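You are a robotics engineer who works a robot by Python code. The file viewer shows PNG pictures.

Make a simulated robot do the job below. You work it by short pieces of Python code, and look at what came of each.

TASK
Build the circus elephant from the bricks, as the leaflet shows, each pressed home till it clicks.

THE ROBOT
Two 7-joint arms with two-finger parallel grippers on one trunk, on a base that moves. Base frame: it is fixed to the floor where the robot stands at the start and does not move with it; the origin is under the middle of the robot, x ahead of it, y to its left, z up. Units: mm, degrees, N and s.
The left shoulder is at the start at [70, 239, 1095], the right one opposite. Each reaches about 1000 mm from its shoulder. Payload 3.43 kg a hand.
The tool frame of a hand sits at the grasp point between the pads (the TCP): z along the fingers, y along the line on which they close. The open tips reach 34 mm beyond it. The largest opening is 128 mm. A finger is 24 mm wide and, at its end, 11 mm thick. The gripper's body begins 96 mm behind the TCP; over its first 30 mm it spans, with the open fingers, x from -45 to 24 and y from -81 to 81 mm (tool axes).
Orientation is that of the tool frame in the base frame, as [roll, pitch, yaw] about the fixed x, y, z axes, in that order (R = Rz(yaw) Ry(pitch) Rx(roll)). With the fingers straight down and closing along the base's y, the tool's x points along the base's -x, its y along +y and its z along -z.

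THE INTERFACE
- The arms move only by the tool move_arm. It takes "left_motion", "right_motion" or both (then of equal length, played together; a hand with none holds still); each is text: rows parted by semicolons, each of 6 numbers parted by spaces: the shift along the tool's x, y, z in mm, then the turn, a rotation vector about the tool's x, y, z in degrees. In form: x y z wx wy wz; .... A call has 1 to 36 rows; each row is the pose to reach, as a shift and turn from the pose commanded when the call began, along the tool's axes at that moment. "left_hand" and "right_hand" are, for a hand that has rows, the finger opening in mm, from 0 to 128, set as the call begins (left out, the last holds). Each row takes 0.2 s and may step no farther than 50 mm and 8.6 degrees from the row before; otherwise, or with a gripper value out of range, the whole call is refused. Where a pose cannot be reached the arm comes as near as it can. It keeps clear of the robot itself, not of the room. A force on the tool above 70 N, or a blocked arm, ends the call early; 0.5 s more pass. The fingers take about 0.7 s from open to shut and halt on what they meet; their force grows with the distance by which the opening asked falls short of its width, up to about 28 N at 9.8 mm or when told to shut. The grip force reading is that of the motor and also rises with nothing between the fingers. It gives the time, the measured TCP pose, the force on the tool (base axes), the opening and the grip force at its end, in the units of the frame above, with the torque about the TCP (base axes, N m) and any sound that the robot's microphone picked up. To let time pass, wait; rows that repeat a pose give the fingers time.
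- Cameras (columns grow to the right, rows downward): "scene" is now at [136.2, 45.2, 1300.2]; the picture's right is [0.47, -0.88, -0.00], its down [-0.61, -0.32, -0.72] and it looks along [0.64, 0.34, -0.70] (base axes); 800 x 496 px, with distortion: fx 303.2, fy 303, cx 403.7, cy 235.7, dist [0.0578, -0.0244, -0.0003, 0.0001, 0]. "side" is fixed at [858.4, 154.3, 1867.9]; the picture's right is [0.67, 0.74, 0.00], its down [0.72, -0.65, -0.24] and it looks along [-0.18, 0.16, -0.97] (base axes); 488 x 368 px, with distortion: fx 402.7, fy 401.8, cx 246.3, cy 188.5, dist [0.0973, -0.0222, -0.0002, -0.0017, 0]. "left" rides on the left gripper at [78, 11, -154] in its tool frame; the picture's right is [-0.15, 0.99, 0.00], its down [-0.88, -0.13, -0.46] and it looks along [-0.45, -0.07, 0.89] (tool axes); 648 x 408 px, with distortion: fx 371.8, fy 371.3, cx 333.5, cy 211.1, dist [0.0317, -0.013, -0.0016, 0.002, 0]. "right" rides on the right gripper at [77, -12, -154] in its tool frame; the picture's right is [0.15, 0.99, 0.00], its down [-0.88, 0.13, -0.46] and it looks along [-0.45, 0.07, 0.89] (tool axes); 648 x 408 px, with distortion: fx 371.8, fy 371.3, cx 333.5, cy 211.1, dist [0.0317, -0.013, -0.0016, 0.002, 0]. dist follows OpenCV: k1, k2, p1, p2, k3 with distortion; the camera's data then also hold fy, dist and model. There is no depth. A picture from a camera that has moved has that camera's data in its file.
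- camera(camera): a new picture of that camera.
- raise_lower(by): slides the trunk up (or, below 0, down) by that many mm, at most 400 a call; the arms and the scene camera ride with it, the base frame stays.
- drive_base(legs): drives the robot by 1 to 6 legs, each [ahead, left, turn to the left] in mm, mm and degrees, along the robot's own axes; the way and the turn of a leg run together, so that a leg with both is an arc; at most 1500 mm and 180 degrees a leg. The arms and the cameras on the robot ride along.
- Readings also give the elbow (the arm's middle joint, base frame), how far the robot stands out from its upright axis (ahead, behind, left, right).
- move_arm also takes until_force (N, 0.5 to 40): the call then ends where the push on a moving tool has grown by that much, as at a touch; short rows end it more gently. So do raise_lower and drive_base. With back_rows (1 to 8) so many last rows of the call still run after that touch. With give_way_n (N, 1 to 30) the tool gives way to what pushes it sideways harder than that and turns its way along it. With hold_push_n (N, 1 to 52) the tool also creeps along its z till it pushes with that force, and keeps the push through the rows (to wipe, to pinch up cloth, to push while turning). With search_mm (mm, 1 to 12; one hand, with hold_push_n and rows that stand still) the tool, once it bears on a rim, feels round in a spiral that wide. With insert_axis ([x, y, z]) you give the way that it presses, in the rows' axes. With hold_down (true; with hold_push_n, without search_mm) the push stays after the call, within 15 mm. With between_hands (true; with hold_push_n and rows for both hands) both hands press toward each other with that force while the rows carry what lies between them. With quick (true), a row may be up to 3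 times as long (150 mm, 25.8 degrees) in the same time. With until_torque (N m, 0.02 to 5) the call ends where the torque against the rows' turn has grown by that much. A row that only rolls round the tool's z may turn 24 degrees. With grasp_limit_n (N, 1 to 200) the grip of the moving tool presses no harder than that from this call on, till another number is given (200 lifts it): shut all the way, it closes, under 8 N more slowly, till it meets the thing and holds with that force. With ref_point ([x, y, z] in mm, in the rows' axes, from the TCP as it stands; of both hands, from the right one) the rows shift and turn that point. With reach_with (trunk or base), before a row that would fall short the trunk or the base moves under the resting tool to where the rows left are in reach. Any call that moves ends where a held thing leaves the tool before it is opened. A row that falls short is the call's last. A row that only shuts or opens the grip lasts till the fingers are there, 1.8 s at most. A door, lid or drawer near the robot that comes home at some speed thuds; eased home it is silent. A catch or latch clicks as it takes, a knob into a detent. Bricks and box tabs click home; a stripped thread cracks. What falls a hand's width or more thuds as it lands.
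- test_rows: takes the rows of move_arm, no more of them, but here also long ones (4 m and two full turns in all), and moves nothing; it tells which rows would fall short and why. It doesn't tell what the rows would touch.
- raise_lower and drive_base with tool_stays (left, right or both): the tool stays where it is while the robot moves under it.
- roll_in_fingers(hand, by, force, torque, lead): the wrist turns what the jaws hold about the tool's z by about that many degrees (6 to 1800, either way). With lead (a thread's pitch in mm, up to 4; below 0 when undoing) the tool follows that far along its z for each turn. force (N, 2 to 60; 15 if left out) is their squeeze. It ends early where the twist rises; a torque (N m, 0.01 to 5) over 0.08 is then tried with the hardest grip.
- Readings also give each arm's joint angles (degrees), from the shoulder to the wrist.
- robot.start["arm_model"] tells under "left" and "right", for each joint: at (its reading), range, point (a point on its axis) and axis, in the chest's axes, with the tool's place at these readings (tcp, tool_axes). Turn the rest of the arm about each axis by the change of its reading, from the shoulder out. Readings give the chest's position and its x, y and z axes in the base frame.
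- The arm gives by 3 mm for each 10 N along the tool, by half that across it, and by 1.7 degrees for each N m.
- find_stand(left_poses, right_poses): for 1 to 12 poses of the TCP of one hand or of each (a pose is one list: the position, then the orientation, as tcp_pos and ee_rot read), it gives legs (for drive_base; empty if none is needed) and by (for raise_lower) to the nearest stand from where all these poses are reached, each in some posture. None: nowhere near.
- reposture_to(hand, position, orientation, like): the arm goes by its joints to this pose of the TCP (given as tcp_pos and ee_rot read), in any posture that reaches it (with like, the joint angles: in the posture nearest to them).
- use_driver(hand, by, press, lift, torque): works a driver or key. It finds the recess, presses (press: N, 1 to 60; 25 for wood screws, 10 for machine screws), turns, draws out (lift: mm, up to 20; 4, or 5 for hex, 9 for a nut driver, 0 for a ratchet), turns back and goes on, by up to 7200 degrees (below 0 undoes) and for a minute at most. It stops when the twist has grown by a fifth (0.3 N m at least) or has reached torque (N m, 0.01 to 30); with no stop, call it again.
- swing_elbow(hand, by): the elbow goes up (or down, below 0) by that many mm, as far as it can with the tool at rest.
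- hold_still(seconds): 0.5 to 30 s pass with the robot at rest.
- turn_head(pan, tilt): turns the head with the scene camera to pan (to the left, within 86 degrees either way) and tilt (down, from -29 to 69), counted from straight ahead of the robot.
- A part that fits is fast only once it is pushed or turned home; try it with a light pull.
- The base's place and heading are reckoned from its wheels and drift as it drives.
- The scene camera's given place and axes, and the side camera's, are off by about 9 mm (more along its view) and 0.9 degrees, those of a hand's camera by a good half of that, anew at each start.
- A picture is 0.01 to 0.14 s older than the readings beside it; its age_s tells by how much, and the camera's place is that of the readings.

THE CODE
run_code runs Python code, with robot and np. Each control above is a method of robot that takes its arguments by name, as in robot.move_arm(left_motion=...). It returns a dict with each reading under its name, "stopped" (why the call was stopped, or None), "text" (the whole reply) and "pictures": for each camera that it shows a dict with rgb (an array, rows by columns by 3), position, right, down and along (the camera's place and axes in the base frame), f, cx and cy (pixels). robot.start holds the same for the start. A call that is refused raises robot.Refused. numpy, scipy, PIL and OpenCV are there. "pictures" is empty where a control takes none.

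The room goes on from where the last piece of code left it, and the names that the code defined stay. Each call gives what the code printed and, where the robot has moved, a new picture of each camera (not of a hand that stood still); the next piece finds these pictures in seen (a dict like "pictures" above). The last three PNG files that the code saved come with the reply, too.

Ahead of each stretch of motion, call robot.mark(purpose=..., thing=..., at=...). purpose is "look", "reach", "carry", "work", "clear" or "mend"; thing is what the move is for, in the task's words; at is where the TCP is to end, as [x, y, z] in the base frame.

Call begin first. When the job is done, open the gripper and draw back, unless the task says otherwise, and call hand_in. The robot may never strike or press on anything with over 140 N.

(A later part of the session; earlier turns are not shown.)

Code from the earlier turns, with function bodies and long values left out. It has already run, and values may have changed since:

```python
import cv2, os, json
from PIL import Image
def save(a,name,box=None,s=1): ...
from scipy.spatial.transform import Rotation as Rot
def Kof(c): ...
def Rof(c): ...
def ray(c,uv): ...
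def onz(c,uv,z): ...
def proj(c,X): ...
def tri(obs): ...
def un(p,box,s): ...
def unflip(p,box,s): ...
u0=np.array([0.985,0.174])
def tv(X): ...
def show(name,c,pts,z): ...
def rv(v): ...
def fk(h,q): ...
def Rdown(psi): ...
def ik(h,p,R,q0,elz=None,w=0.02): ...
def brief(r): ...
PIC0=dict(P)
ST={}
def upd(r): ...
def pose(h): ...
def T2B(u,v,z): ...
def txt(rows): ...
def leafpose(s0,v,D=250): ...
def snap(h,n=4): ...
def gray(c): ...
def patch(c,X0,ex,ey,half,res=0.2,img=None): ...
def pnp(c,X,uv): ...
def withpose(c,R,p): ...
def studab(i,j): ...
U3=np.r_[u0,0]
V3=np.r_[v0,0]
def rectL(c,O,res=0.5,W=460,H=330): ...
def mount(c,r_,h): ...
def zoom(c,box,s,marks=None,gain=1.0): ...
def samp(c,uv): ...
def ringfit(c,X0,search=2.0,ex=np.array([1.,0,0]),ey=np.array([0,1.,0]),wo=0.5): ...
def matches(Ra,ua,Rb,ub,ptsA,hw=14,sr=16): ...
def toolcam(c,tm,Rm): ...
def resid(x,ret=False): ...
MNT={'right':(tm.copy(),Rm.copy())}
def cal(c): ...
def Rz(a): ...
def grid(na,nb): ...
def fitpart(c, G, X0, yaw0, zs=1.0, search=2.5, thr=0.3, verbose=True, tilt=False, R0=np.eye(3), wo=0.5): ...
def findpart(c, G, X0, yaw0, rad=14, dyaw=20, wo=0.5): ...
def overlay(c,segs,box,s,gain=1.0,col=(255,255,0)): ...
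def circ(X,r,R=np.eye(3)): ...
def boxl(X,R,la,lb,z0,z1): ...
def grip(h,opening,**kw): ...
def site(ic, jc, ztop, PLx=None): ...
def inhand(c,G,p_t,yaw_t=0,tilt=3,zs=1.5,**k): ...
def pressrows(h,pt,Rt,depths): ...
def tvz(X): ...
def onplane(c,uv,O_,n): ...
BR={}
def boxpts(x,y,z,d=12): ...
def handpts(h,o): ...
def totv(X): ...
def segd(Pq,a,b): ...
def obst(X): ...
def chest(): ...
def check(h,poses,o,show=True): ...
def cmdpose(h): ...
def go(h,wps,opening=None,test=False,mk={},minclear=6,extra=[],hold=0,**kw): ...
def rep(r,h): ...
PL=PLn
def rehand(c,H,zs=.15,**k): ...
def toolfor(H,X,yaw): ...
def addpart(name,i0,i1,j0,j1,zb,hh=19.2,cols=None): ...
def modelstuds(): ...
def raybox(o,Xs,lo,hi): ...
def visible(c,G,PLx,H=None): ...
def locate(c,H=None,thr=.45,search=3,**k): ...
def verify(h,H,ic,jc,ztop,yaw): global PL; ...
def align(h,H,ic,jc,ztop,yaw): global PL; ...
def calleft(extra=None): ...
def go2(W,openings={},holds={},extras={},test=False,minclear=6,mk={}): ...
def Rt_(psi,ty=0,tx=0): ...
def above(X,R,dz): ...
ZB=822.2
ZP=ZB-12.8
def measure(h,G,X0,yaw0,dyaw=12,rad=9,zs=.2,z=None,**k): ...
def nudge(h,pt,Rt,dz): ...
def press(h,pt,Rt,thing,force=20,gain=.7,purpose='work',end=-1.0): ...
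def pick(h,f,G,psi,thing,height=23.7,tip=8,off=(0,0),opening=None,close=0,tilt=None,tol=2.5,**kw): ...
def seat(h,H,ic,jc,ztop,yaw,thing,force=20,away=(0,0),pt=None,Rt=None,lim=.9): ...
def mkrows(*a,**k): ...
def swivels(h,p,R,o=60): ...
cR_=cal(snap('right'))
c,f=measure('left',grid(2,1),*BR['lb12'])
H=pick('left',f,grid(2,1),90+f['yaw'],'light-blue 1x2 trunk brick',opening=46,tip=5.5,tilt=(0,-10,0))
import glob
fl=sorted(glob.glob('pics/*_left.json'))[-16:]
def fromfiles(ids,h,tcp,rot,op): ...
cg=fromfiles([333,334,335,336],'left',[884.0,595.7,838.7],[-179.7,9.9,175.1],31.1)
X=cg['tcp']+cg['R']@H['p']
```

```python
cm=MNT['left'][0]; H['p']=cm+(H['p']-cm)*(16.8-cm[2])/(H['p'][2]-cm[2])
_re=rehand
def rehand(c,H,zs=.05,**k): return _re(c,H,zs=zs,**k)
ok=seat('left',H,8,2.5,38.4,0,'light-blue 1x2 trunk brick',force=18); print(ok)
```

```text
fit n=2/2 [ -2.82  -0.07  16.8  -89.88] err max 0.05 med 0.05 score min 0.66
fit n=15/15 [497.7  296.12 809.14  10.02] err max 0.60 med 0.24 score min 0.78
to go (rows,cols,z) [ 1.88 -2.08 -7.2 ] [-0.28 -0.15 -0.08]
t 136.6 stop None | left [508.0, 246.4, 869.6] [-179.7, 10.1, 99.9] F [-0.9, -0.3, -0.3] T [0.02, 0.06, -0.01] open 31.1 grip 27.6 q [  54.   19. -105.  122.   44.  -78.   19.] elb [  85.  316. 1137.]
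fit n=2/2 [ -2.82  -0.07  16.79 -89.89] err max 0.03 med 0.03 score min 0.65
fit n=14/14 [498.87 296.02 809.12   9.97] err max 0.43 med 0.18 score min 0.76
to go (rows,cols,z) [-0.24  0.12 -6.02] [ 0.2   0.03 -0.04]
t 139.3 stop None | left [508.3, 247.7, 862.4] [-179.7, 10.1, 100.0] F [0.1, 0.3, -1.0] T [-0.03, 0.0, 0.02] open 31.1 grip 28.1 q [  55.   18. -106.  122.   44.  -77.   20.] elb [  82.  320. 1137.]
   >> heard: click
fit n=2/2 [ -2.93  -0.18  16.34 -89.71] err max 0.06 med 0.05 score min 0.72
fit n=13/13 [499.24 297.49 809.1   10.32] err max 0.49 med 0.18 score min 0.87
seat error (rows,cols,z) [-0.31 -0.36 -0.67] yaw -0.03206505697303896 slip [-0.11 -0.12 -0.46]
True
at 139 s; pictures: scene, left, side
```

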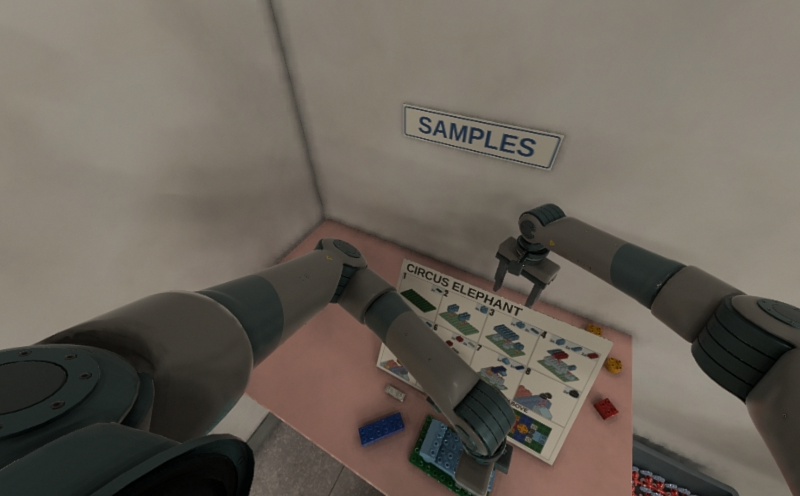

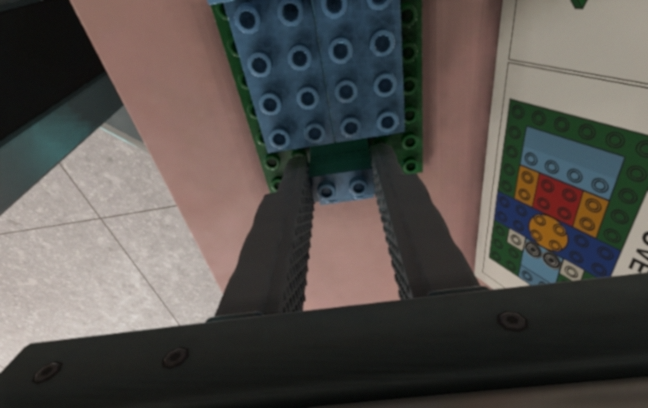

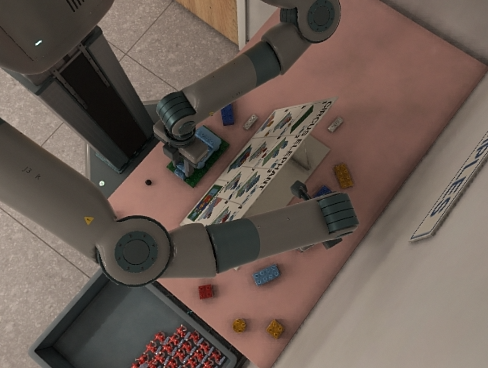

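```python
addpart('trunk2',8,8,2,3,19.2)
p0,R0=pose('left'); Rl=Rdown(66.9); pl=above(np.r_[BR['yplate'][0][:2],ZP],Rl,32)
robot.mark(purpose='reach',thing='yellow 2x4 plate',at=list(pl))
W=[(p0+[0,0,72],R0,28),(T2B(20,345,935),Rdown(95),110),(T2B(320,345,925),Rdown(75),70),(pl+[0,0,18],Rl,15),(pl,Rl)]
r=go('left',W,opening=78,hold=1,extra=[(pl-[0,0,42],Rl)])
robot.mark(purpose='reach',thing='red 2x4 brick',at=list(pose('right')[0]))
r=upd(robot.swing_elbow(hand='right',by=75)); rep(r,'right')
c,f=measure('right',grid(4,2),*BR['red4'],zs=1)
H=pick('right',f,grid(4,2),90+f['yaw'],'red 2x4 brick')
```

```text
clear {'hand-leaflet': (37, 18), 'hand-wall': (53, 20), 'arm-leaflet': (12, 21), 'arm-wall': (65, 10), 'elbow-wall': (45, 10)} of 22 q end [  70.   28. -107.   68.   82.  -60.  -79.] elbow [ 120.  385. 1244.]
t 144.5 stop None | left [803.6, 553.7, 877.2] [-179.6, -0.2, 66.7] F [-0.3, 0.5, 0.3] T [0.01, 0.0, 0.0] open 77.0 grip 0.0 q [  75.   30. -107.   75.   82.  -63.  -75.] elb [ 118.  404. 1274.]
t 145.9 stop None | right [867.1, 360.7, 927.0] [-179.9, 0.3, 169.4] F [-0.1, 0.1, -0.3] T [0.03, 0.01, 0.01] open 77.7 grip 0.1 q [  84.   -1. -121.   56.  -78.   61. -103.] elb [ 177. -228. 1326.]
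fit n=8/8 [867.03 358.36 822.22  79.33] err max 0.11 med 0.04 score min 0.81
clear {'hand-leaflet': (20, 0), 'hand-wall': (58, 0), 'arm-leaflet': (32, 4), 'arm-wall': (59, 4)} of 5 q end [  73.   -6. -122.   39.  -78.   58. -112.] elbow [ 156. -190. 1247.]
t 148.1 stop None | right [866.1, 355.3, 840.6] [-179.7, -0.1, 169.3] F [0.7, 1.3, -1.0] T [0.0, 0.02, 0.03] open 77.7 grip 0.1 q [  74.   -5. -122.   42.  -79.   58. -110.] elb [ 157. -199. 1253.]
fit n=8/8 [866.32 356.65 821.56  79.3 ] err max 0.18 med 0.07 score min 0.86
offset before closing [-0.    1.47  0.73]
t 149.0 stop None | right [866.4, 355.6, 840.5] [-179.8, -0.3, 169.1] F [-0.9, 0.0, 2.4] T [0.05, 0.0, 0.04] open 62.5 grip 28.3 q [  74.   -5. -121.   42.  -79.   58. -111.] elb [ 155. -198. 1253.]
fit n=8/8 [ -0.23  -0.03  19.55 -90.25] err max 0.18 med 0.08 score min 0.82
at 149 s; pictures: scene, right, left, side
```

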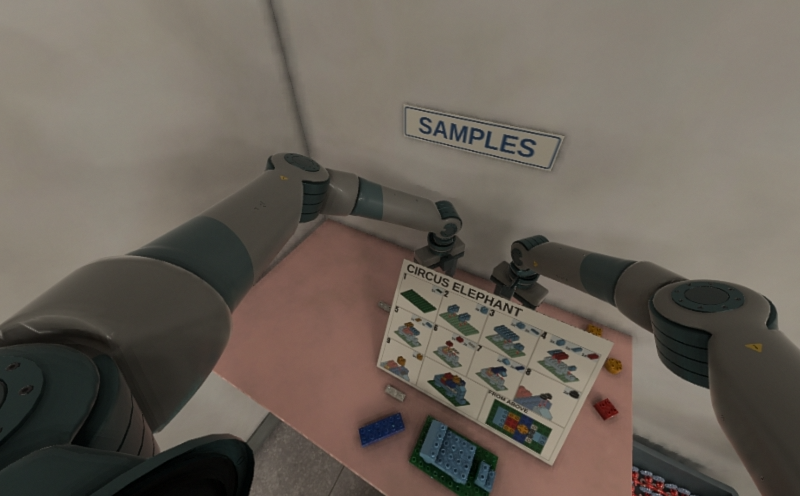

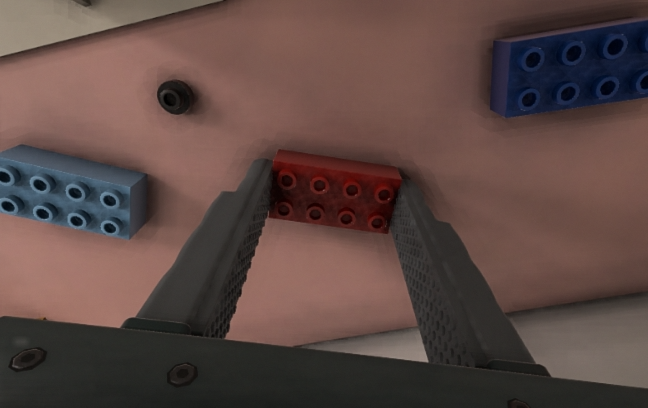

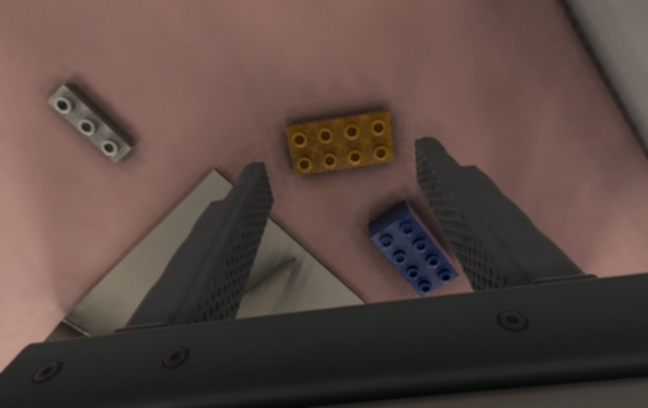

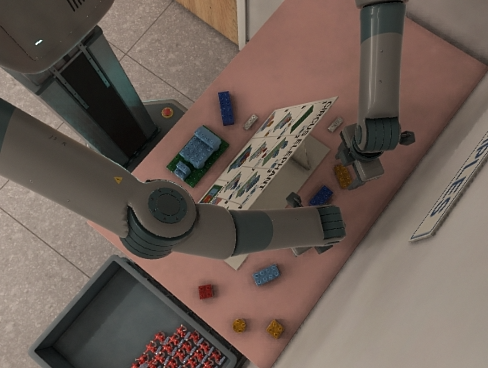

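```python
pt,Rt=toolfor(H,site(3.5+3.5/16,2.5,57.6+4.5+6),PL['yaw'])
print(pt,Rot.from_matrix(Rt).as_euler('xyz',degrees=True))
p0,R0=pose('right')
robot.mark(purpose='carry',thing='red 2x4 brick',at=list(pt))
W=[(np.r_[p0[:2]+6*u0,1145],R0,70),(T2B(235,5,1190),Rdown(145),80),(T2B(65,10,1085),Rdown(115),70),(pt+[0,0,50],Rt,35),(pt,Rt)]
r=go('right',W,minclear=15)
if r: 
    ok=seat('right',H,3.5,2.5,57.6,0,'red 2x4 brick',force=28,away=(0,-.4)); print(ok)
```

```text
[497.08 309.94 897.05] [-179.8    -0.3   100.35]
clear {'hand-leaflet': (22, 1), 'hand-wall': (53, 5), 'arm-leaflet': (53, 0), 'arm-wall': (54, 5)} of 20 q end [  87.   -8. -135.  118. -118.   53.   47.] elbow [ 176. -183. 1344.]
t 154.2 stop None | right [497.6, 308.8, 898.0] [180.0, -0.5, 100.8] F [-0.9, 0.0, 0.1] T [0.0, 0.02, -0.03] open 62.5 grip 27.9 q [  83.   -4. -131.  119. -119.   60.   44.] elb [ 172. -211. 1317.]
fit n=8/8 [ -0.42  -0.05  19.55 -90.39] err max 0.15 med 0.07 score min 0.97
fit n=18/18 [498.2  295.81 809.95  10.19] err max 0.72 med 0.31 score min 0.65
to go (rows,cols,z) [ -1.59   3.43 -10.91] [-0.23  0.16 -0.44]
t 154.9 stop None | right [494.5, 311.6, 893.5] [-179.8, -0.3, 100.3] F [-0.2, -0.1, 0.4] T [0.01, 0.02, 0.03] open 62.5 grip 27.0 q [  82.   -5. -131.  118. -119.   60.   44.] elb [ 175. -206. 1312.]
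fit n=8/8 [ -0.41  -0.05  19.54 -90.39] err max 0.12 med 0.06 score min 0.96
fit n=21/21 [497.3  296.47 810.12  10.22] err max 0.60 med 0.28 score min 0.80
to go (rows,cols,z) [ 0.18  0.92 -6.23] [0.   0.   0.09]
t 158.2 stop None | right [495.7, 312.8, 886.3] [-179.7, -0.2, 100.2] F [0.1, 0.0, -2.0] T [0.01, 0.01, 0.0] open 62.5 grip 27.9 q [  80.   -3. -128.  118. -120.   63.   41.] elb [ 169. -218. 1291.]
   >> heard: click
fit n=8/8 [ -0.4   -0.06  19.48 -90.36] err max 0.15 med 0.06 score min 0.99
fit n=21/21 [498.13 296.97 809.54   9.94] err max 0.54 med 0.28 score min 0.84
seat error (rows,cols,z) [ 0.18 -0.32 -0.32] yaw 0.1321927964763745 slip [ 0.02 -0.01 -0.06]
True
at 158 s; pictures: scene, right, side
```

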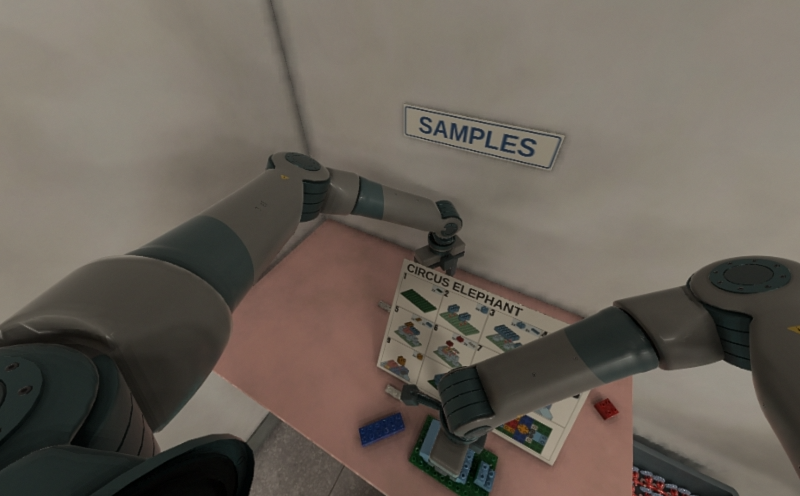

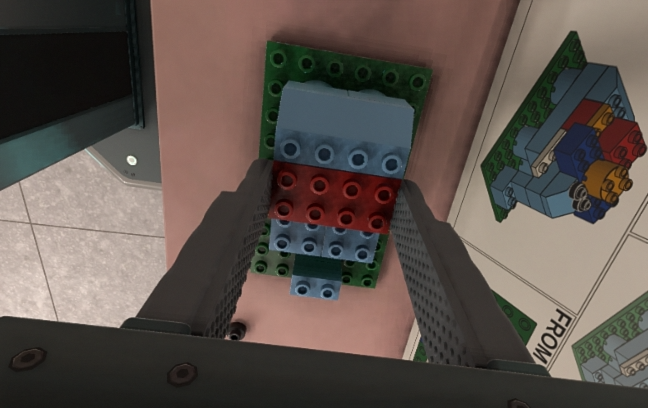

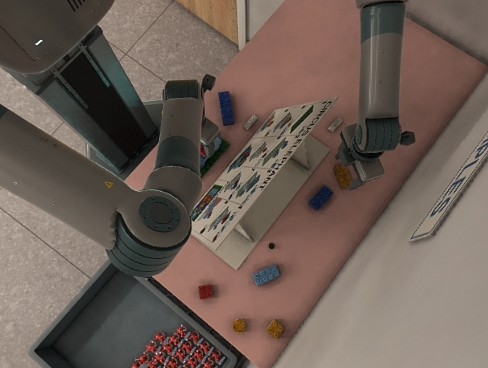

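```python
addpart('red4',3,4,1,4,38.4)
p0,R0=pose('right'); Rr=Rdown(73.4); pr_=above(BR['lb4'][0],Rr,22)
robot.mark(purpose='reach',thing='light-blue 2x4 head brick',at=list(pr_))
W=[(p0+[0,0,48],R0,22),(T2B(15,-310,935),Rdown(92),110),(T2B(345,-310,925),Rdown(76),90),(pr_+[0,0,22],Rr,18),(pr_,Rr)]
r=go('right',W,opening=76,hold=1,extra=[(pr_-[0,0,38],Rr)],minclear=12)
c,f=measure('left',grid(4,2),np.r_[BR['yplate'][0][:2],ZP],BR['yplate'][1],zs=1)
check('left',[(np.r_[f['p'][:2],ZP-10.9+1.5+34],Rdown(66.9))],78)
```

```text
clear {'hand-leaflet': (21, 12), 'hand-wall': (70, 18), 'arm-leaflet': (31, 20)} of 21 q end [  81.   10. -132.   65.  -78.   47.  -10.] elbow [ 174. -317. 1299.]
t 163.2 stop None | right [862.8, 221.3, 876.8] [-179.7, 0.2, 73.4] F [-0.2, 0.5, -0.3] T [0.0, -0.02, 0.0] open 76.8 grip 0.1 q [  77.   18. -112.   71.  -95.   62.   -6.] elb [ 157. -364. 1276.]
fit n=8/8 [804.69 554.87 810.33 -23.09] err max 0.07 med 0.05 score min 0.77
clear {'hand-leaflet': (53, 0), 'hand-wall': (54, 0), 'arm-leaflet': (13, 0)} of 1 q end [  71.   28. -108.   68.   83.  -59.  -79.] elbow [ 121.  384. 1247.]
at 163 s; pictures: scene, right, side
```

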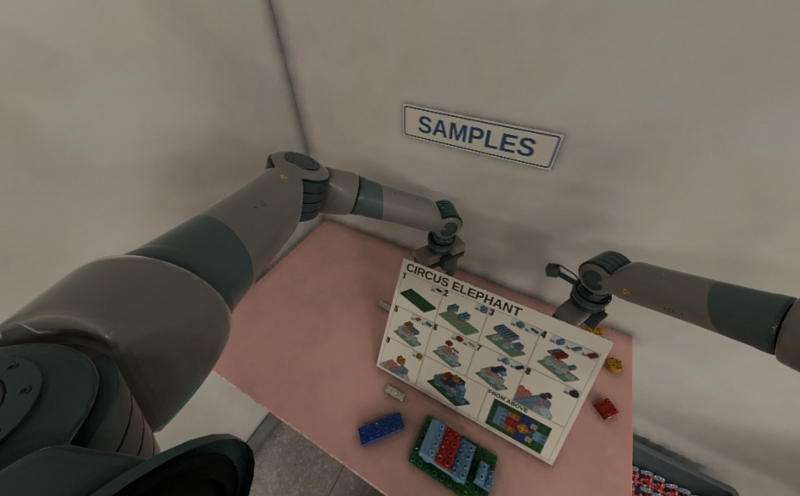

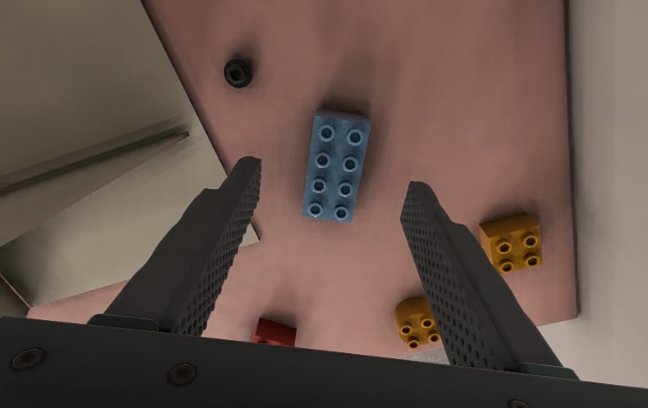

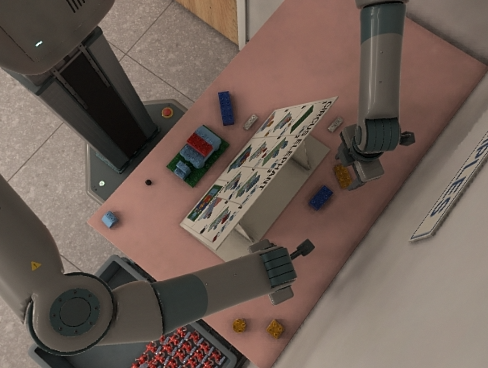

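```python
H=pick('left',f,grid(4,2),90+f['yaw'],'yellow 2x4 plate',height=10.9,tip=1.6)
if H:
    print('tip over plate bottom',H['p'][2]+10.9-34)
```

```text
clear {'hand-leaflet': (52, 0), 'hand-wall': (54, 3), 'arm-leaflet': (14, 3)} of 4 q end [  71.   28. -108.   68.   83.  -59.  -79.] elbow [ 121.  385. 1247.]
t 164.4 stop None | left [805.7, 557.4, 833.5] [179.8, 0.1, 66.8] F [0.5, 0.5, 0.8] T [0.04, 0.01, -0.02] open 77.0 grip 0.0 q [  71.   28. -107.   69.   82.  -60.  -78.] elb [ 116.  389. 1246.]
no studs
t 165.5 stop None | left [805.7, 557.4, 833.7] [179.6, 0.0, 66.6] F [-1.4, 0.2, 1.1] T [0.03, 0.06, 0.0] open 62.8 grip 28.1 q [  71.   28. -107.   69.   82.  -59.  -78.] elb [ 117.  393. 1248.]
fit n=8/8 [ -0.78   0.02  25.15 -90.27] err max 0.17 med 0.07 score min 0.72
tip over plate bottom 2.0506056050578465
at 166 s; pictures: scene, left, side
```

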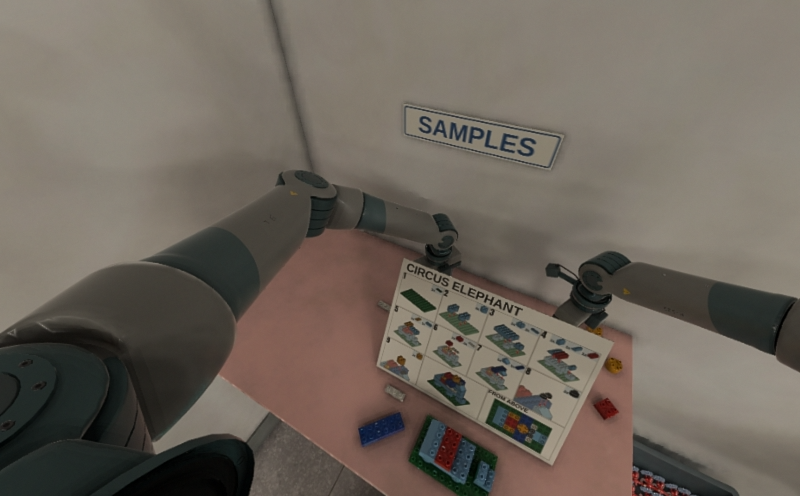

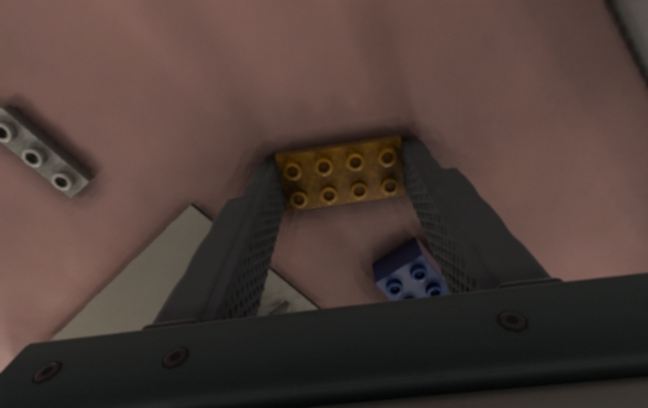

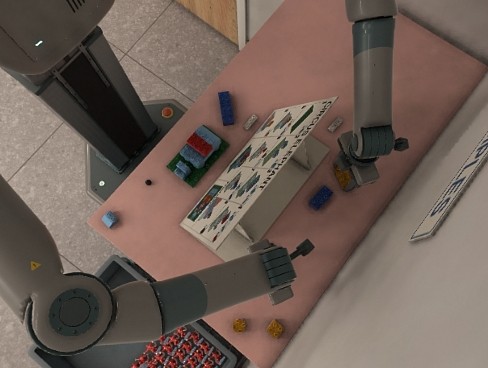

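```python
pt,Rt=toolfor(H,site(3.5,2.5,64+4.5+6),PL['yaw'])
print(pt,Rot.from_matrix(Rt).as_euler('xyz',degrees=True))
p0,R0=pose('left')
robot.mark(purpose='carry',thing='yellow 2x4 plate',at=list(pt))
W=[(p0+[0,0,60],R0,25),(T2B(325,350,920),Rdown(74),65),(T2B(20,350,940),Rdown(92),115),(pt+[0,0,30],Rt,25),(pt,Rt)]
r=go('left',W,minclear=12)
if r: 
    ok=seat('left',H,3.5,2.5,64,0,'yellow 2x4 plate',force=25); print(ok)
```

```text
[495.04 313.46 909.05] [179.6  -0.   99.9]
clear {'hand-leaflet': (43, 2), 'hand-wall': (53, 0), 'arm-leaflet': (30, 0), 'arm-wall': (64, 10), 'elbow-wall': (44, 10)} of 20 q end [  59.   22. -105.  130.   51.  -90.   21.] elbow [  98.  345. 1167.]
t 170.0 stop None | left [495.4, 310.8, 909.2] [179.8, -0.1, 100.0] F [-0.1, 0.2, 0.1] T [0.01, -0.04, -0.01] open 62.8 grip 27.5 q [  60.   21. -106.  130.   51.  -89.   22.] elb [ 100.  339. 1172.]
fit n=8/8 [ -0.75  -0.04  25.15 -90.31] err max 0.19 med 0.11 score min 0.70
fit n=20/20 [497.3  297.6  808.83   9.98] err max 0.59 med 0.23 score min 0.45
to go (rows,cols,z) [ -0.56   3.42 -11.22] [-0.06 -0.21 -0.01]
t 170.6 stop None | left [494.7, 312.9, 904.8] [179.7, -0.1, 100.0] F [-0.3, 0.2, 0.6] T [-0.02, 0.03, 0.02] open 62.8 grip 28.3 q [  60.   22. -107.  130.   50.  -88.   23.] elb [ 102.  345. 1172.]
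fit n=8/8 [ -0.75  -0.03  25.15 -90.3 ] err max 0.19 med 0.13 score min 0.71
fit n=21/21 [497.42 296.46 809.63  10.01] err max 0.41 med 0.14 score min 0.50
to go (rows,cols,z) [-0.32  0.09 -6.02] [-0.08 -0.12  0.01]
t 173.5 stop None | left [495.5, 313.1, 897.9] [179.3, 0.0, 100.1] F [0.4, 0.4, 5.9] T [0.03, 0.02, -0.06] open 62.8 grip 27.9 q [  59.   22. -107.  129.   49.  -88.   22.] elb [ 100.  343. 1173.]
fit n=8/8 [ -0.75  -0.03  25.17 -90.29] err max 0.19 med 0.12 score min 0.73
fit n=22/22 [498.74 296.87 808.9    9.96] err max 0.43 med 0.13 score min 0.46
seat error (rows,cols,z) [-0.1  -0.2  -0.16] yaw 0.15496376387133637 slip [-0.01  0.    0.02]
False
at 173 s; pictures: scene, left, side
```

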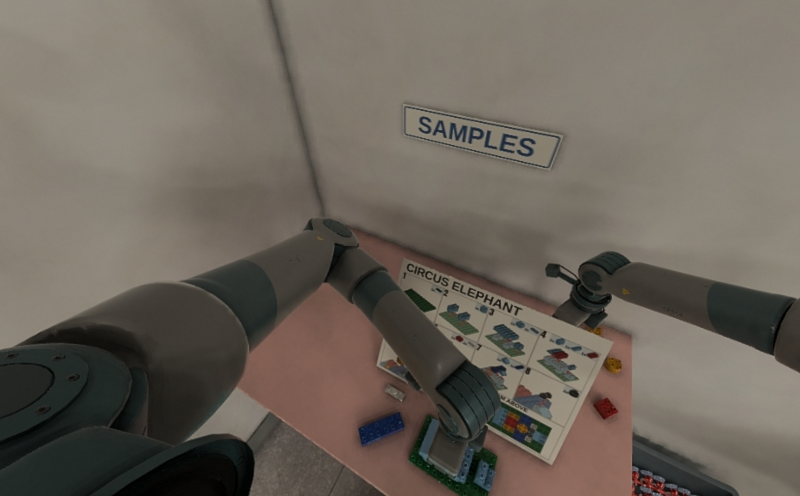

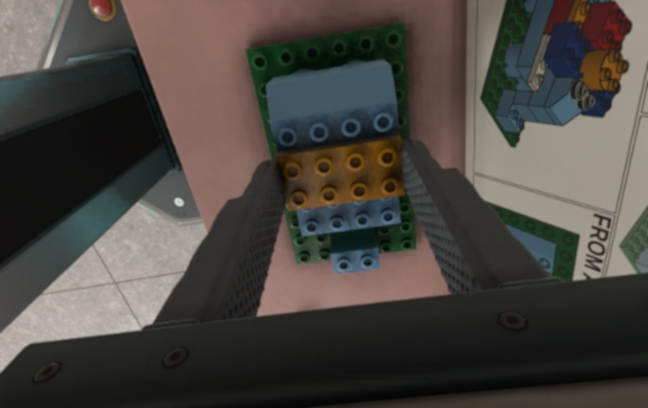

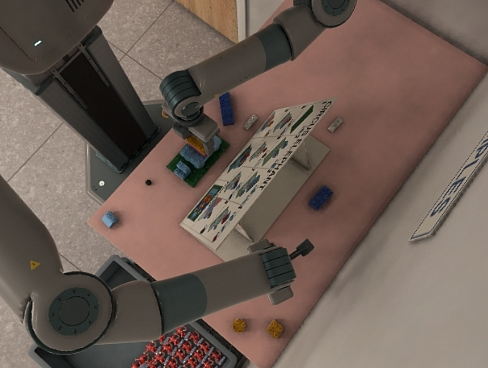

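```python
def repress(h,force,thing):
    p0,R0=pose(h); F0=ST[h+'_wrist_force'][2]; d=(force-F0)*.3
    ds=list(np.arange(-2,-d,-2))+[-d,-d,(F0-3)*.3]
    rows=[np.r_[R0.T@[0,0,x],0,0,0] for x in ds]
    robot.mark(purpose='work',thing=thing,at=list(p0))
    r=upd(robot.move_arm(**{h+'_motion':txt(rows)},until_force=40,back_rows=1)); rep(r,h); return r
r=repress('left',37,'yellow 2x4 plate')
verify('left',H,3.5,2.5,64,0)
```

```text
t 175.4 stop None | left [495.5, 313.1, 897.8] [179.4, 0.0, 100.2] F [1.2, -0.1, 2.9] T [0.03, 0.09, -0.03] open 62.8 grip 28.2 q [  59.   22. -107.  129.   49.  -88.   22.] elb [  99.  343. 1169.]
   >> heard: click
fit n=8/8 [ -0.75  -0.03  25.14 -90.3 ] err max 0.18 med 0.11 score min 0.74
fit n=23/23 [498.76 296.8  808.8   10.08] err max 0.44 med 0.12 score min 0.45
seat error (rows,cols,z) [-0.12 -0.13 -0.15] yaw 0.12479480623480299 slip [ 0.   -0.   -0.01]
at 175 s; pictures: scene, side
```

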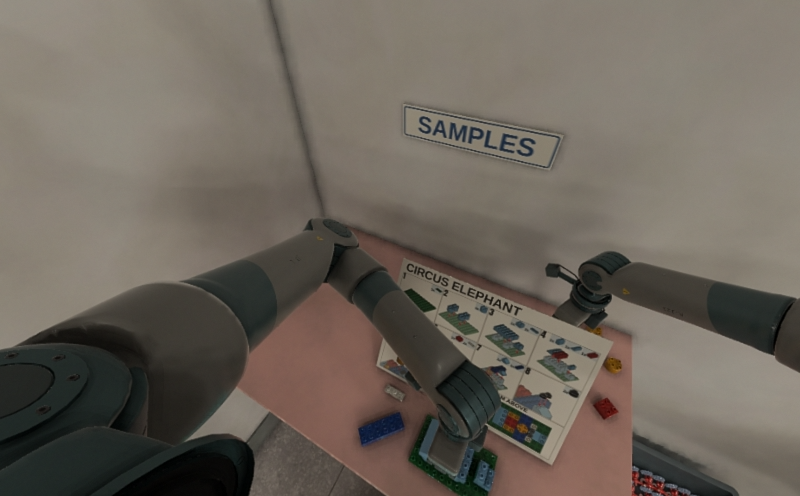

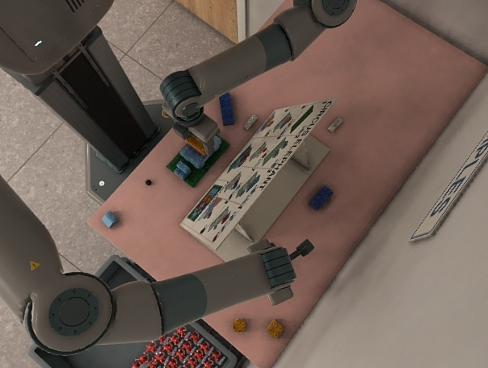

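```python
addpart('yplate',3,4,1,4,57.6,6.4); PL['p'][2]=ZP
BR['white_b']=(T2B(243.9,316.6,ZP),95.9)
p0,R0=pose('left'); Rl=Rdown(95.9); pl=above(BR['white_b'][0]+Rz(95.9)@[8,0,0],Rl,22)
robot.mark(purpose='reach',thing='first white 1x3 tusk plate',at=list(pl))
W=[(p0+[0,0,36],R0,18),(T2B(30,345,925),Rdown(98),110),(pl+[0,0,30]+14*V3,Rl,25),(pl,Rl)]
r=go('left',W,opening=74,hold=1,extra=[(pl-[0,0,26],Rl)])
c,f=measure('right',grid(4,2),*BR['lb4'],zs=1)
check('right',[(np.r_[f['p'][:2],840.5],Rdown(73.4))],46)
H=pick('right',f,grid(4,2),f['yaw'],'light-blue 2x4 head brick',opening=46)
```

```text
clear {'hand-leaflet': (18, 14), 'arm-leaflet': (18, 14), 'arm-wall': (72, 7), 'elbow-wall': (52, 7)} of 15 q end [  69.   48. -108.   89.   74.  -57.  -46.] elbow [  37.  509. 1268.]
t 179.4 stop None | left [681.4, 653.0, 866.1] [179.9, 0.0, 96.1] F [-0.2, 0.0, 0.2] T [0.03, 0.0, 0.0] open 73.9 grip 0.0 q [  72.   50. -108.   94.   74.  -59.  -44.] elb [  30.  521. 1284.]
fit n=8/8 [863.21 220.71 822.06  73.44] err max 0.08 med 0.05 score min 1.07
clear {'hand-leaflet': (47, 0), 'hand-wall': (71, 0), 'arm-leaflet': (21, 0)} of 1 q end [  73.   15. -112.   65.  -95.   59.   -9.] elbow [ 155. -349. 1251.]
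clear {'hand-leaflet': (47, 2), 'hand-wall': (71, 2), 'arm-leaflet': (21, 2)} of 3 q end [  73.   15. -112.   65.  -95.   59.   -9.] elbow [ 155. -349. 1251.]
t 180.3 stop None | right [863.3, 221.2, 841.5] [-179.8, -0.3, 73.3] F [0.1, -0.4, 0.3] T [0.01, 0.0, 0.06] open 45.5 grip 0.0 q [  73.   16. -112.   67.  -96.   59.   -8.] elb [ 154. -356. 1252.]
fit n=8/8 [863.23 221.24 822.8   73.38] err max 0.14 med 0.07 score min 1.08
offset before closing [-0.08 -0.02  0.4 ]
t 181.5 stop None | right [863.5, 221.2, 839.6] [179.8, -0.5, 73.4] F [-0.4, -0.1, -0.5] T [-0.02, 0.03, -0.02] open 30.5 grip 28.4 q [  73.   16. -112.   67.  -96.   59.   -7.] elb [ 152. -356. 1252.]
fit n=8/8 [ 0.11  0.   18.34 -0.02] err max 0.15 med 0.09 score min 1.04
at 182 s; pictures: scene, right, left, side
```

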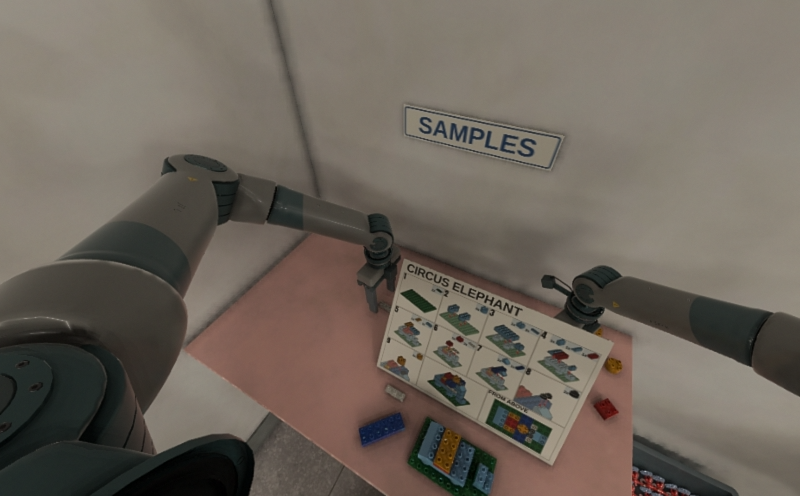

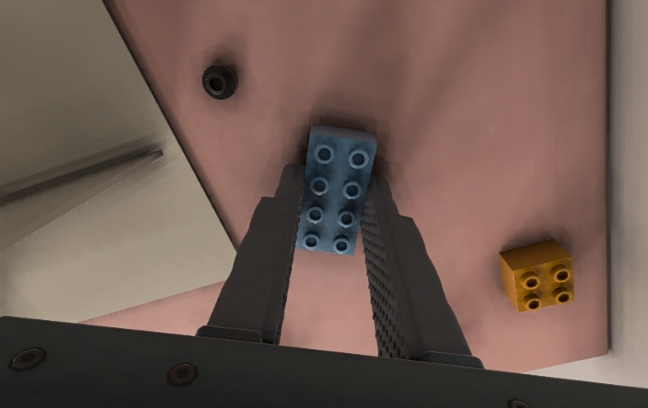

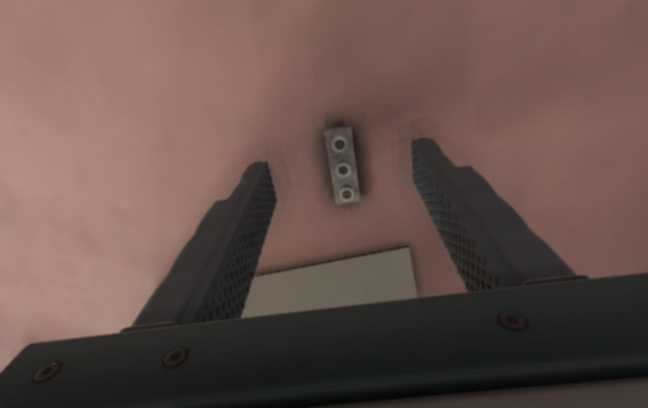

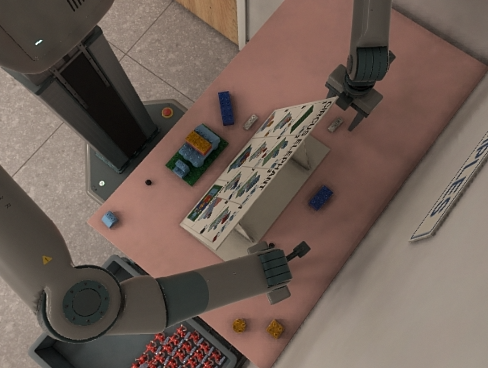

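```python
pt,Rt=toolfor(H,site(6.5+3.5/16,2.5,57.6+4.5+6),PL['yaw']+90)
print(pt,Rot.from_matrix(Rt).as_euler('xyz',degrees=True))
p0,R0=pose('right')
robot.mark(purpose='carry',thing='light-blue 2x4 head brick',at=list(pt))
W=[(p0+[0,0,62],R0,25),(T2B(345,-312,922),Rdown(77),80),(T2B(15,-312,935),Rdown(92),110),(pt+[0,0,30]-12*V3,Rt,25),(pt,Rt)]
r=go('right',W,minclear=12)
if r: 
    ok=seat('right',H,6.5,2.5,57.6,90,'light-blue 2x4 head brick',force=28,away=(0,-.4)); print(ok)
```

```text
[504.95 261.57 895.84] [179.8   -0.5  100.07]
clear {'hand-leaflet': (23, 7), 'hand-wall': (71, 0), 'arm-leaflet': (36, 0)} of 20 q end [  66.   13. -114.  124. -127.   81.   29.] elbow [ 137. -335. 1201.]
t 186.1 stop None | right [504.4, 261.4, 896.4] [-180.0, -0.6, 99.8] F [-0.2, 0.1, 0.4] T [-0.01, -0.02, 0.01] open 30.5 grip 28.3 q [  67.   13. -115.  124. -126.   80.   31.] elb [ 141. -330. 1208.]
fit n=8/8 [ 0.09 -0.03 18.35 -0.06] err max 0.19 med 0.11 score min 0.96
no studs
Traceback (most recent call last):
  File "code68", line 9, in <module>
    ok=seat('right',H,6.5,2.5,57.6,90,'light-blue 2x4 head brick',force=28,away=(0,-.4)); print(ok)
  File "code50", line 3, in seat
    if pt is None: pt,Rt=align(h,H,ic,jc,ztop,yaw)
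                         ~~~~~^^^^^^^^^^^^^^^^^^^^
  File "code27", line 53, in align
    c=cal(snap(h)); N=rehand(c,H); H.update(N); PL=locate(c,H)
                                                   ~~~~~~^^^^^
  File "code27", line 35, in locate
    good=f['e']<max(.45,3*np.median(f['e']))
         ~^^^^^
TypeError: 'NoneType' object is not subscriptable
at 186 s; pictures: scene, right, side
```

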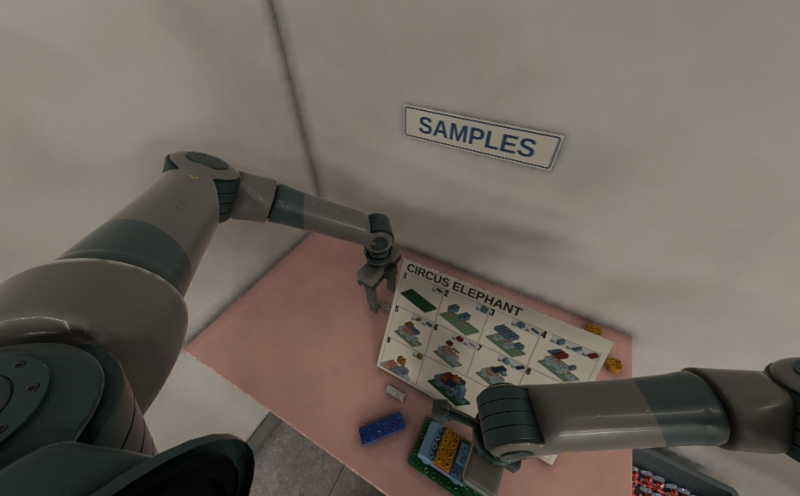

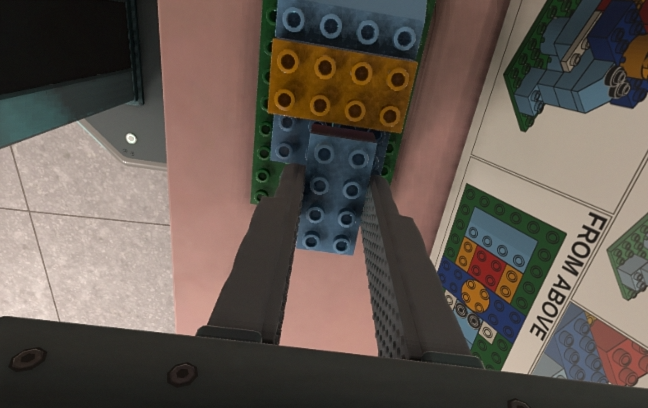

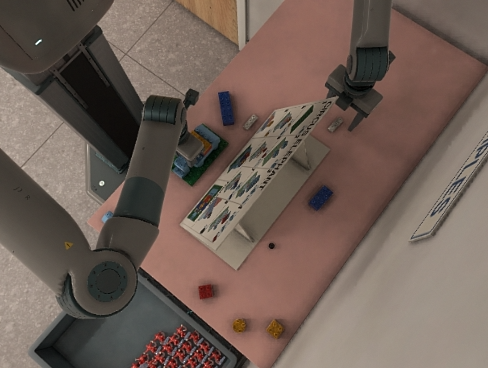

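```python
def locate(c,H=None,thr=.45,search=5.5,**k):
    G=modelstuds(); G=G[visible(c,G,PL,H)]
    ds=[]
    for g in G:
        X=PL['p']+Rz(PL['yaw'])@g; uv,s=ringfit(c,X,search)
        if uv is not None and s>thr: ds.append(onz(c,uv,X[2])-X)
    P0=dict(PL); P0['p']=PL['p']+np.median(ds,0)
    G=modelstuds(); G=G[visible(c,G,P0,H)]
    f=fitpart(c,G,P0['p'],PL['yaw'],zs=3,thr=thr,search=2.2,verbose=False,**k)
    good=f['e']<max(.45,3*np.median(f['e']))
    return fitpart(c,f['G'][good],f['p'],f['yaw'],zs=3,thr=thr,search=1.2,**k)
print(PL['p'])
pt,Rt=align('right',H,6.5,2.5,57.6,90)
c=cal(snap('right')); g=locate(c,H,tilt=1)
```

```text
[498.76 296.8  809.4 ]
fit n=8/8 [ 0.08 -0.03 18.36 -0.06] err max 0.19 med 0.11 score min 0.96
fit n=15/15 [493.03 296.96 809.6    9.7 ] err max 0.43 med 0.15 score min 0.85
to go (rows,cols,z) [ -5.24   4.73 -10.83] [-0.06 -0.21 -0.08]
fit n=15/15 [492.76 297.18 809.55   9.84   0.22   0.32] err max 0.24 med 0.09 score min 0.85
at 186 s; pictures: none, as the robot has not moved
```

```python
fs_=sorted(glob.glob('pics/*_side.png')); print(len(fs_))
ims=[np.array(Image.open(f_))[...,:3] for f_ in [fs_[0]]+fs_[-9:]]
out=[]
for a,f_ in zip(ims,[fs_[0]]+fs_[-9:]):
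    z=cv2.resize(a[115:195,160:240],None,fx=4.5,fy=4.5,interpolation=cv2.INTER_CUBIC); cv2.putText(z,f_[5:8],(5,20),0,.7,(255,255,0),2)
    for p in [(202.75,125),(228.75,145),(192.5,187.75),(166.25,167)]: cv2.circle(z,(int((p[0]-160)*4.5),int((p[1]-115)*4.5)),2,(255,255,0),-1)
    out.append(z)
save(np.vstack([np.hstack(out[:5]),np.hstack(out[5:])]),'a.png')
```

```text
47
at 186 s; pictures: a.png
```

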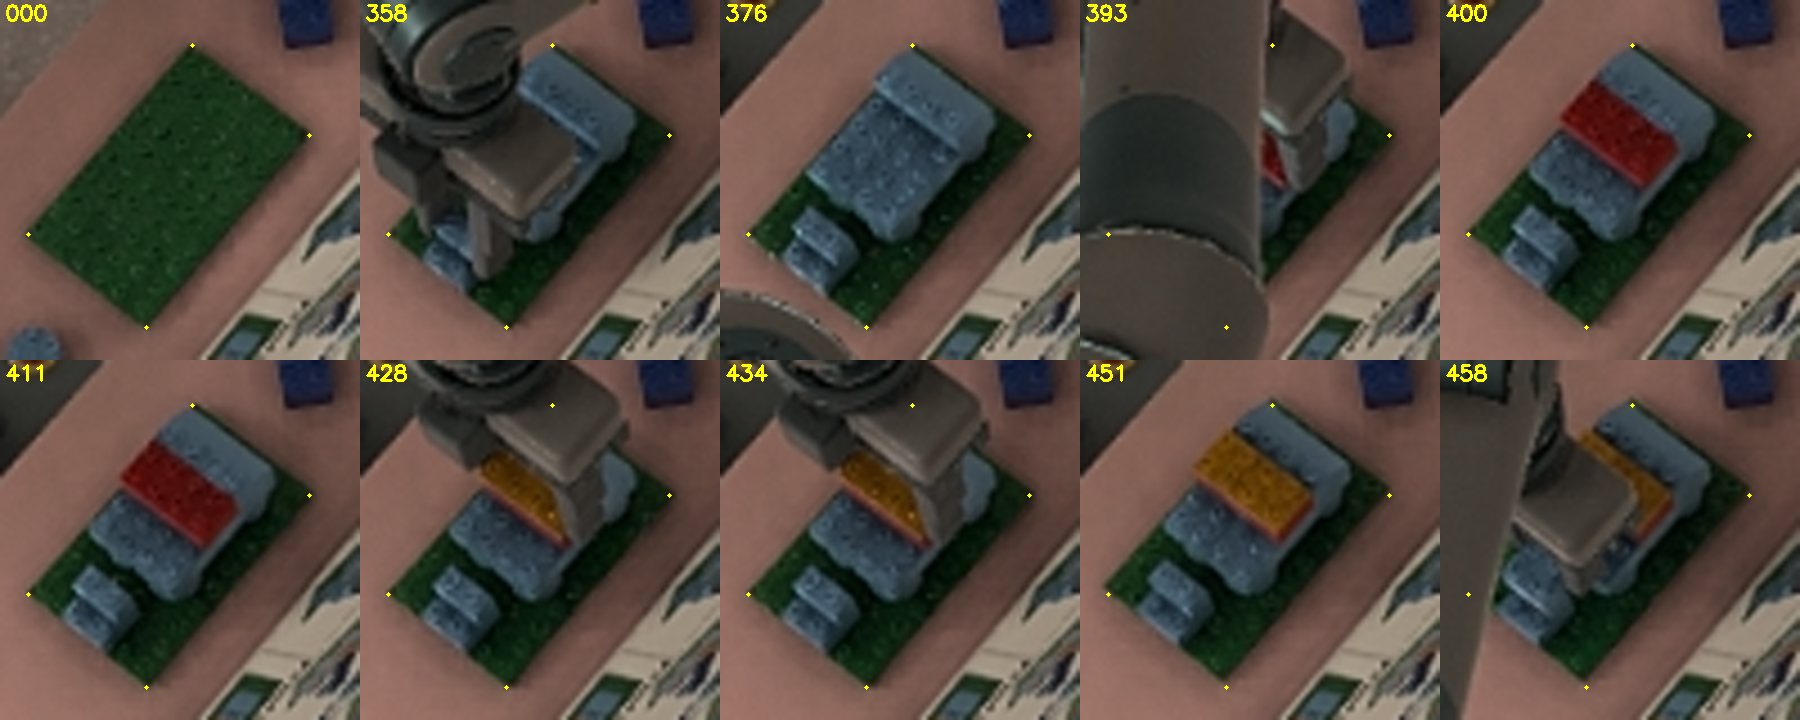

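```python
ok=seat('right',H,6.5,2.5,57.6,90,'light-blue 2x4 head brick',force=28,away=(0,-.5)); print(ok)
```

```text
fit n=8/8 [ 0.08 -0.03 18.37 -0.06] err max 0.19 med 0.11 score min 0.97
fit n=15/15 [493.03 296.96 809.61   9.7 ] err max 0.43 med 0.15 score min 0.85
to go (rows,cols,z) [ -5.24   4.73 -10.82] [-0.06 -0.21 -0.08]
t 187.0 stop None | right [498.3, 266.5, 891.6] [180.0, 0.0, 99.7] F [1.4, 0.2, 0.3] T [0.02, -0.02, -0.03] open 30.5 grip 28.1 q [  66.   12. -115.  124. -127.   81.   31.] elb [ 140. -323. 1206.]
fit n=8/8 [ 0.08 -0.04 18.38 -0.08] err max 0.20 med 0.12 score min 0.99
fit n=12/12 [493.02 298.28 809.53   9.86] err max 0.32 med 0.07 score min 1.02
to go (rows,cols,z) [ 0.21 -0.02 -6.09] [ 0.53 -0.11  0.19]
t 190.2 stop None | right [499.7, 265.0, 885.2] [179.5, -0.5, 100.1] F [0.0, 0.2, 0.0] T [0.05, 0.02, 0.0] open 30.5 grip 27.7 q [  66.   12. -116.  123. -128.   80.   31.] elb [ 138. -328. 1198.]
   >> heard: click
fit n=8/8 [-0.1   0.03 17.94 -0.1 ] err max 0.30 med 0.09 score min 0.94
fit n=12/12 [494.33 296.83 810.58  10.08] err max 0.24 med 0.12 score min 1.03
seat error (rows,cols,z) [-0.09 -0.23 -0.92] yaw -0.04401713976415067 slip [-0.18  0.07 -0.44]
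True
at 190 s; pictures: scene, right, side
```

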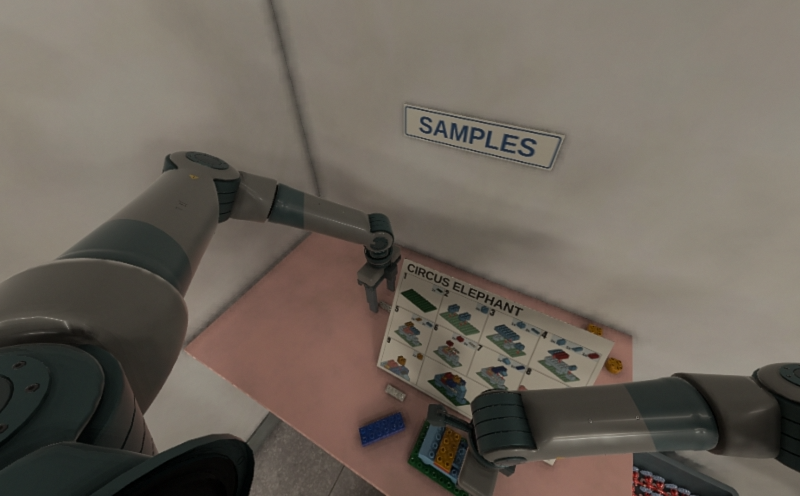

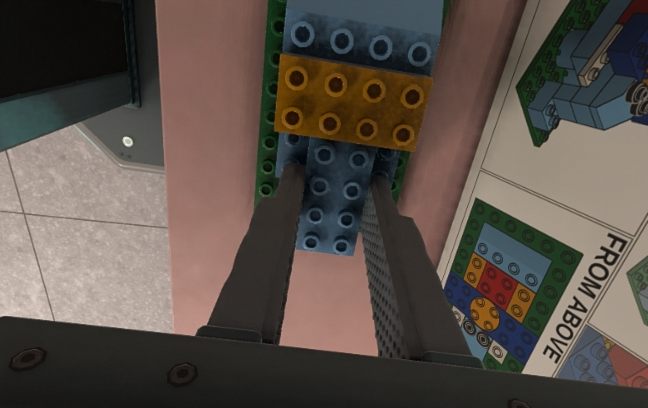

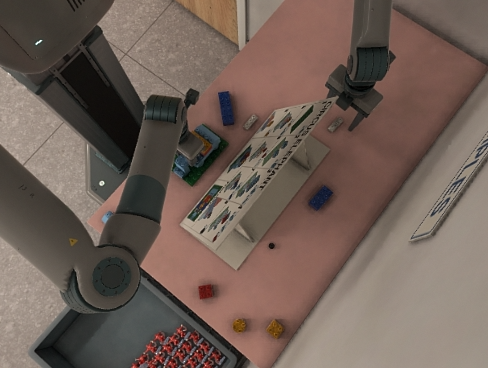

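```python
addpart('head',5,8,2,3,38.4)
def release(h,o,thing):
    robot.mark(purpose='clear',thing=thing,at=list(pose(h)[0])); return grip(h,o)
release('right',45,'light-blue 2x4 head brick')
BR['red22']=(T2B(252,-261,ZB),-31)
p0,R0=pose('right'); Rr=Rdown(239); pr_=above(BR['red22'][0],Rr,18)
robot.mark(purpose='reach',thing='red 2x2 brick',at=list(pr_))
W=[(p0+[0,0,45],R0,22),(T2B(40,-270,920),Rdown(185),90),(pr_+[0,0,22]-14*V3,Rdown(235),20),(pr_,Rr)]
r=go('right',W,extra=[(pr_-[0,0,34],Rr)],minclear=10)
c,f=measure('left',grid(3,1),*BR['white_b'],zs=.7)
print(c['R'].T@(f['p']-c['tcp']))
segs=boxl(f['p'],f['R'],47.8,15.8,-4.5,-10.9)+[circ(f['p']+f['R']@g,4.7) for g in grid(3,1)]
save(overlay(c,segs,(290,110,400,220),8,gain=1.5),'a.png')
```

```text
t 190.5 stop None | right [499.7, 265.2, 885.7] [179.5, -0.4, 100.1] F [0.2, 0.1, -0.2] T [-0.01, 0.01, -0.01] open 45.1 grip 0.1 q [  66.   12. -116.  123. -128.   80.   31.] elb [ 138. -328. 1198.]
clear {'hand-leaflet': (21, 19), 'arm-leaflet': (31, 20)} of 21 q end [  89.   25. -144.   91.  -93.   35. -160.] elbow [ 151. -429. 1352.]
t 195.0 stop None | right [790.6, 76.8, 874.3] [179.7, -0.3, -121.1] F [-0.6, 1.4, 0.4] T [0.01, 0.0, 0.02] open 45.1 grip 0.0 q [  82.   36. -123.   95. -102.   53. -163.] elb [ 116. -493. 1320.]
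fit n=3/3 [683.35 645.45 809.26  95.74] err max 0.11 med 0.05 score min 0.79
[-7.95  0.42 57.72]
at 195 s; pictures: scene, right, side, a.png
```

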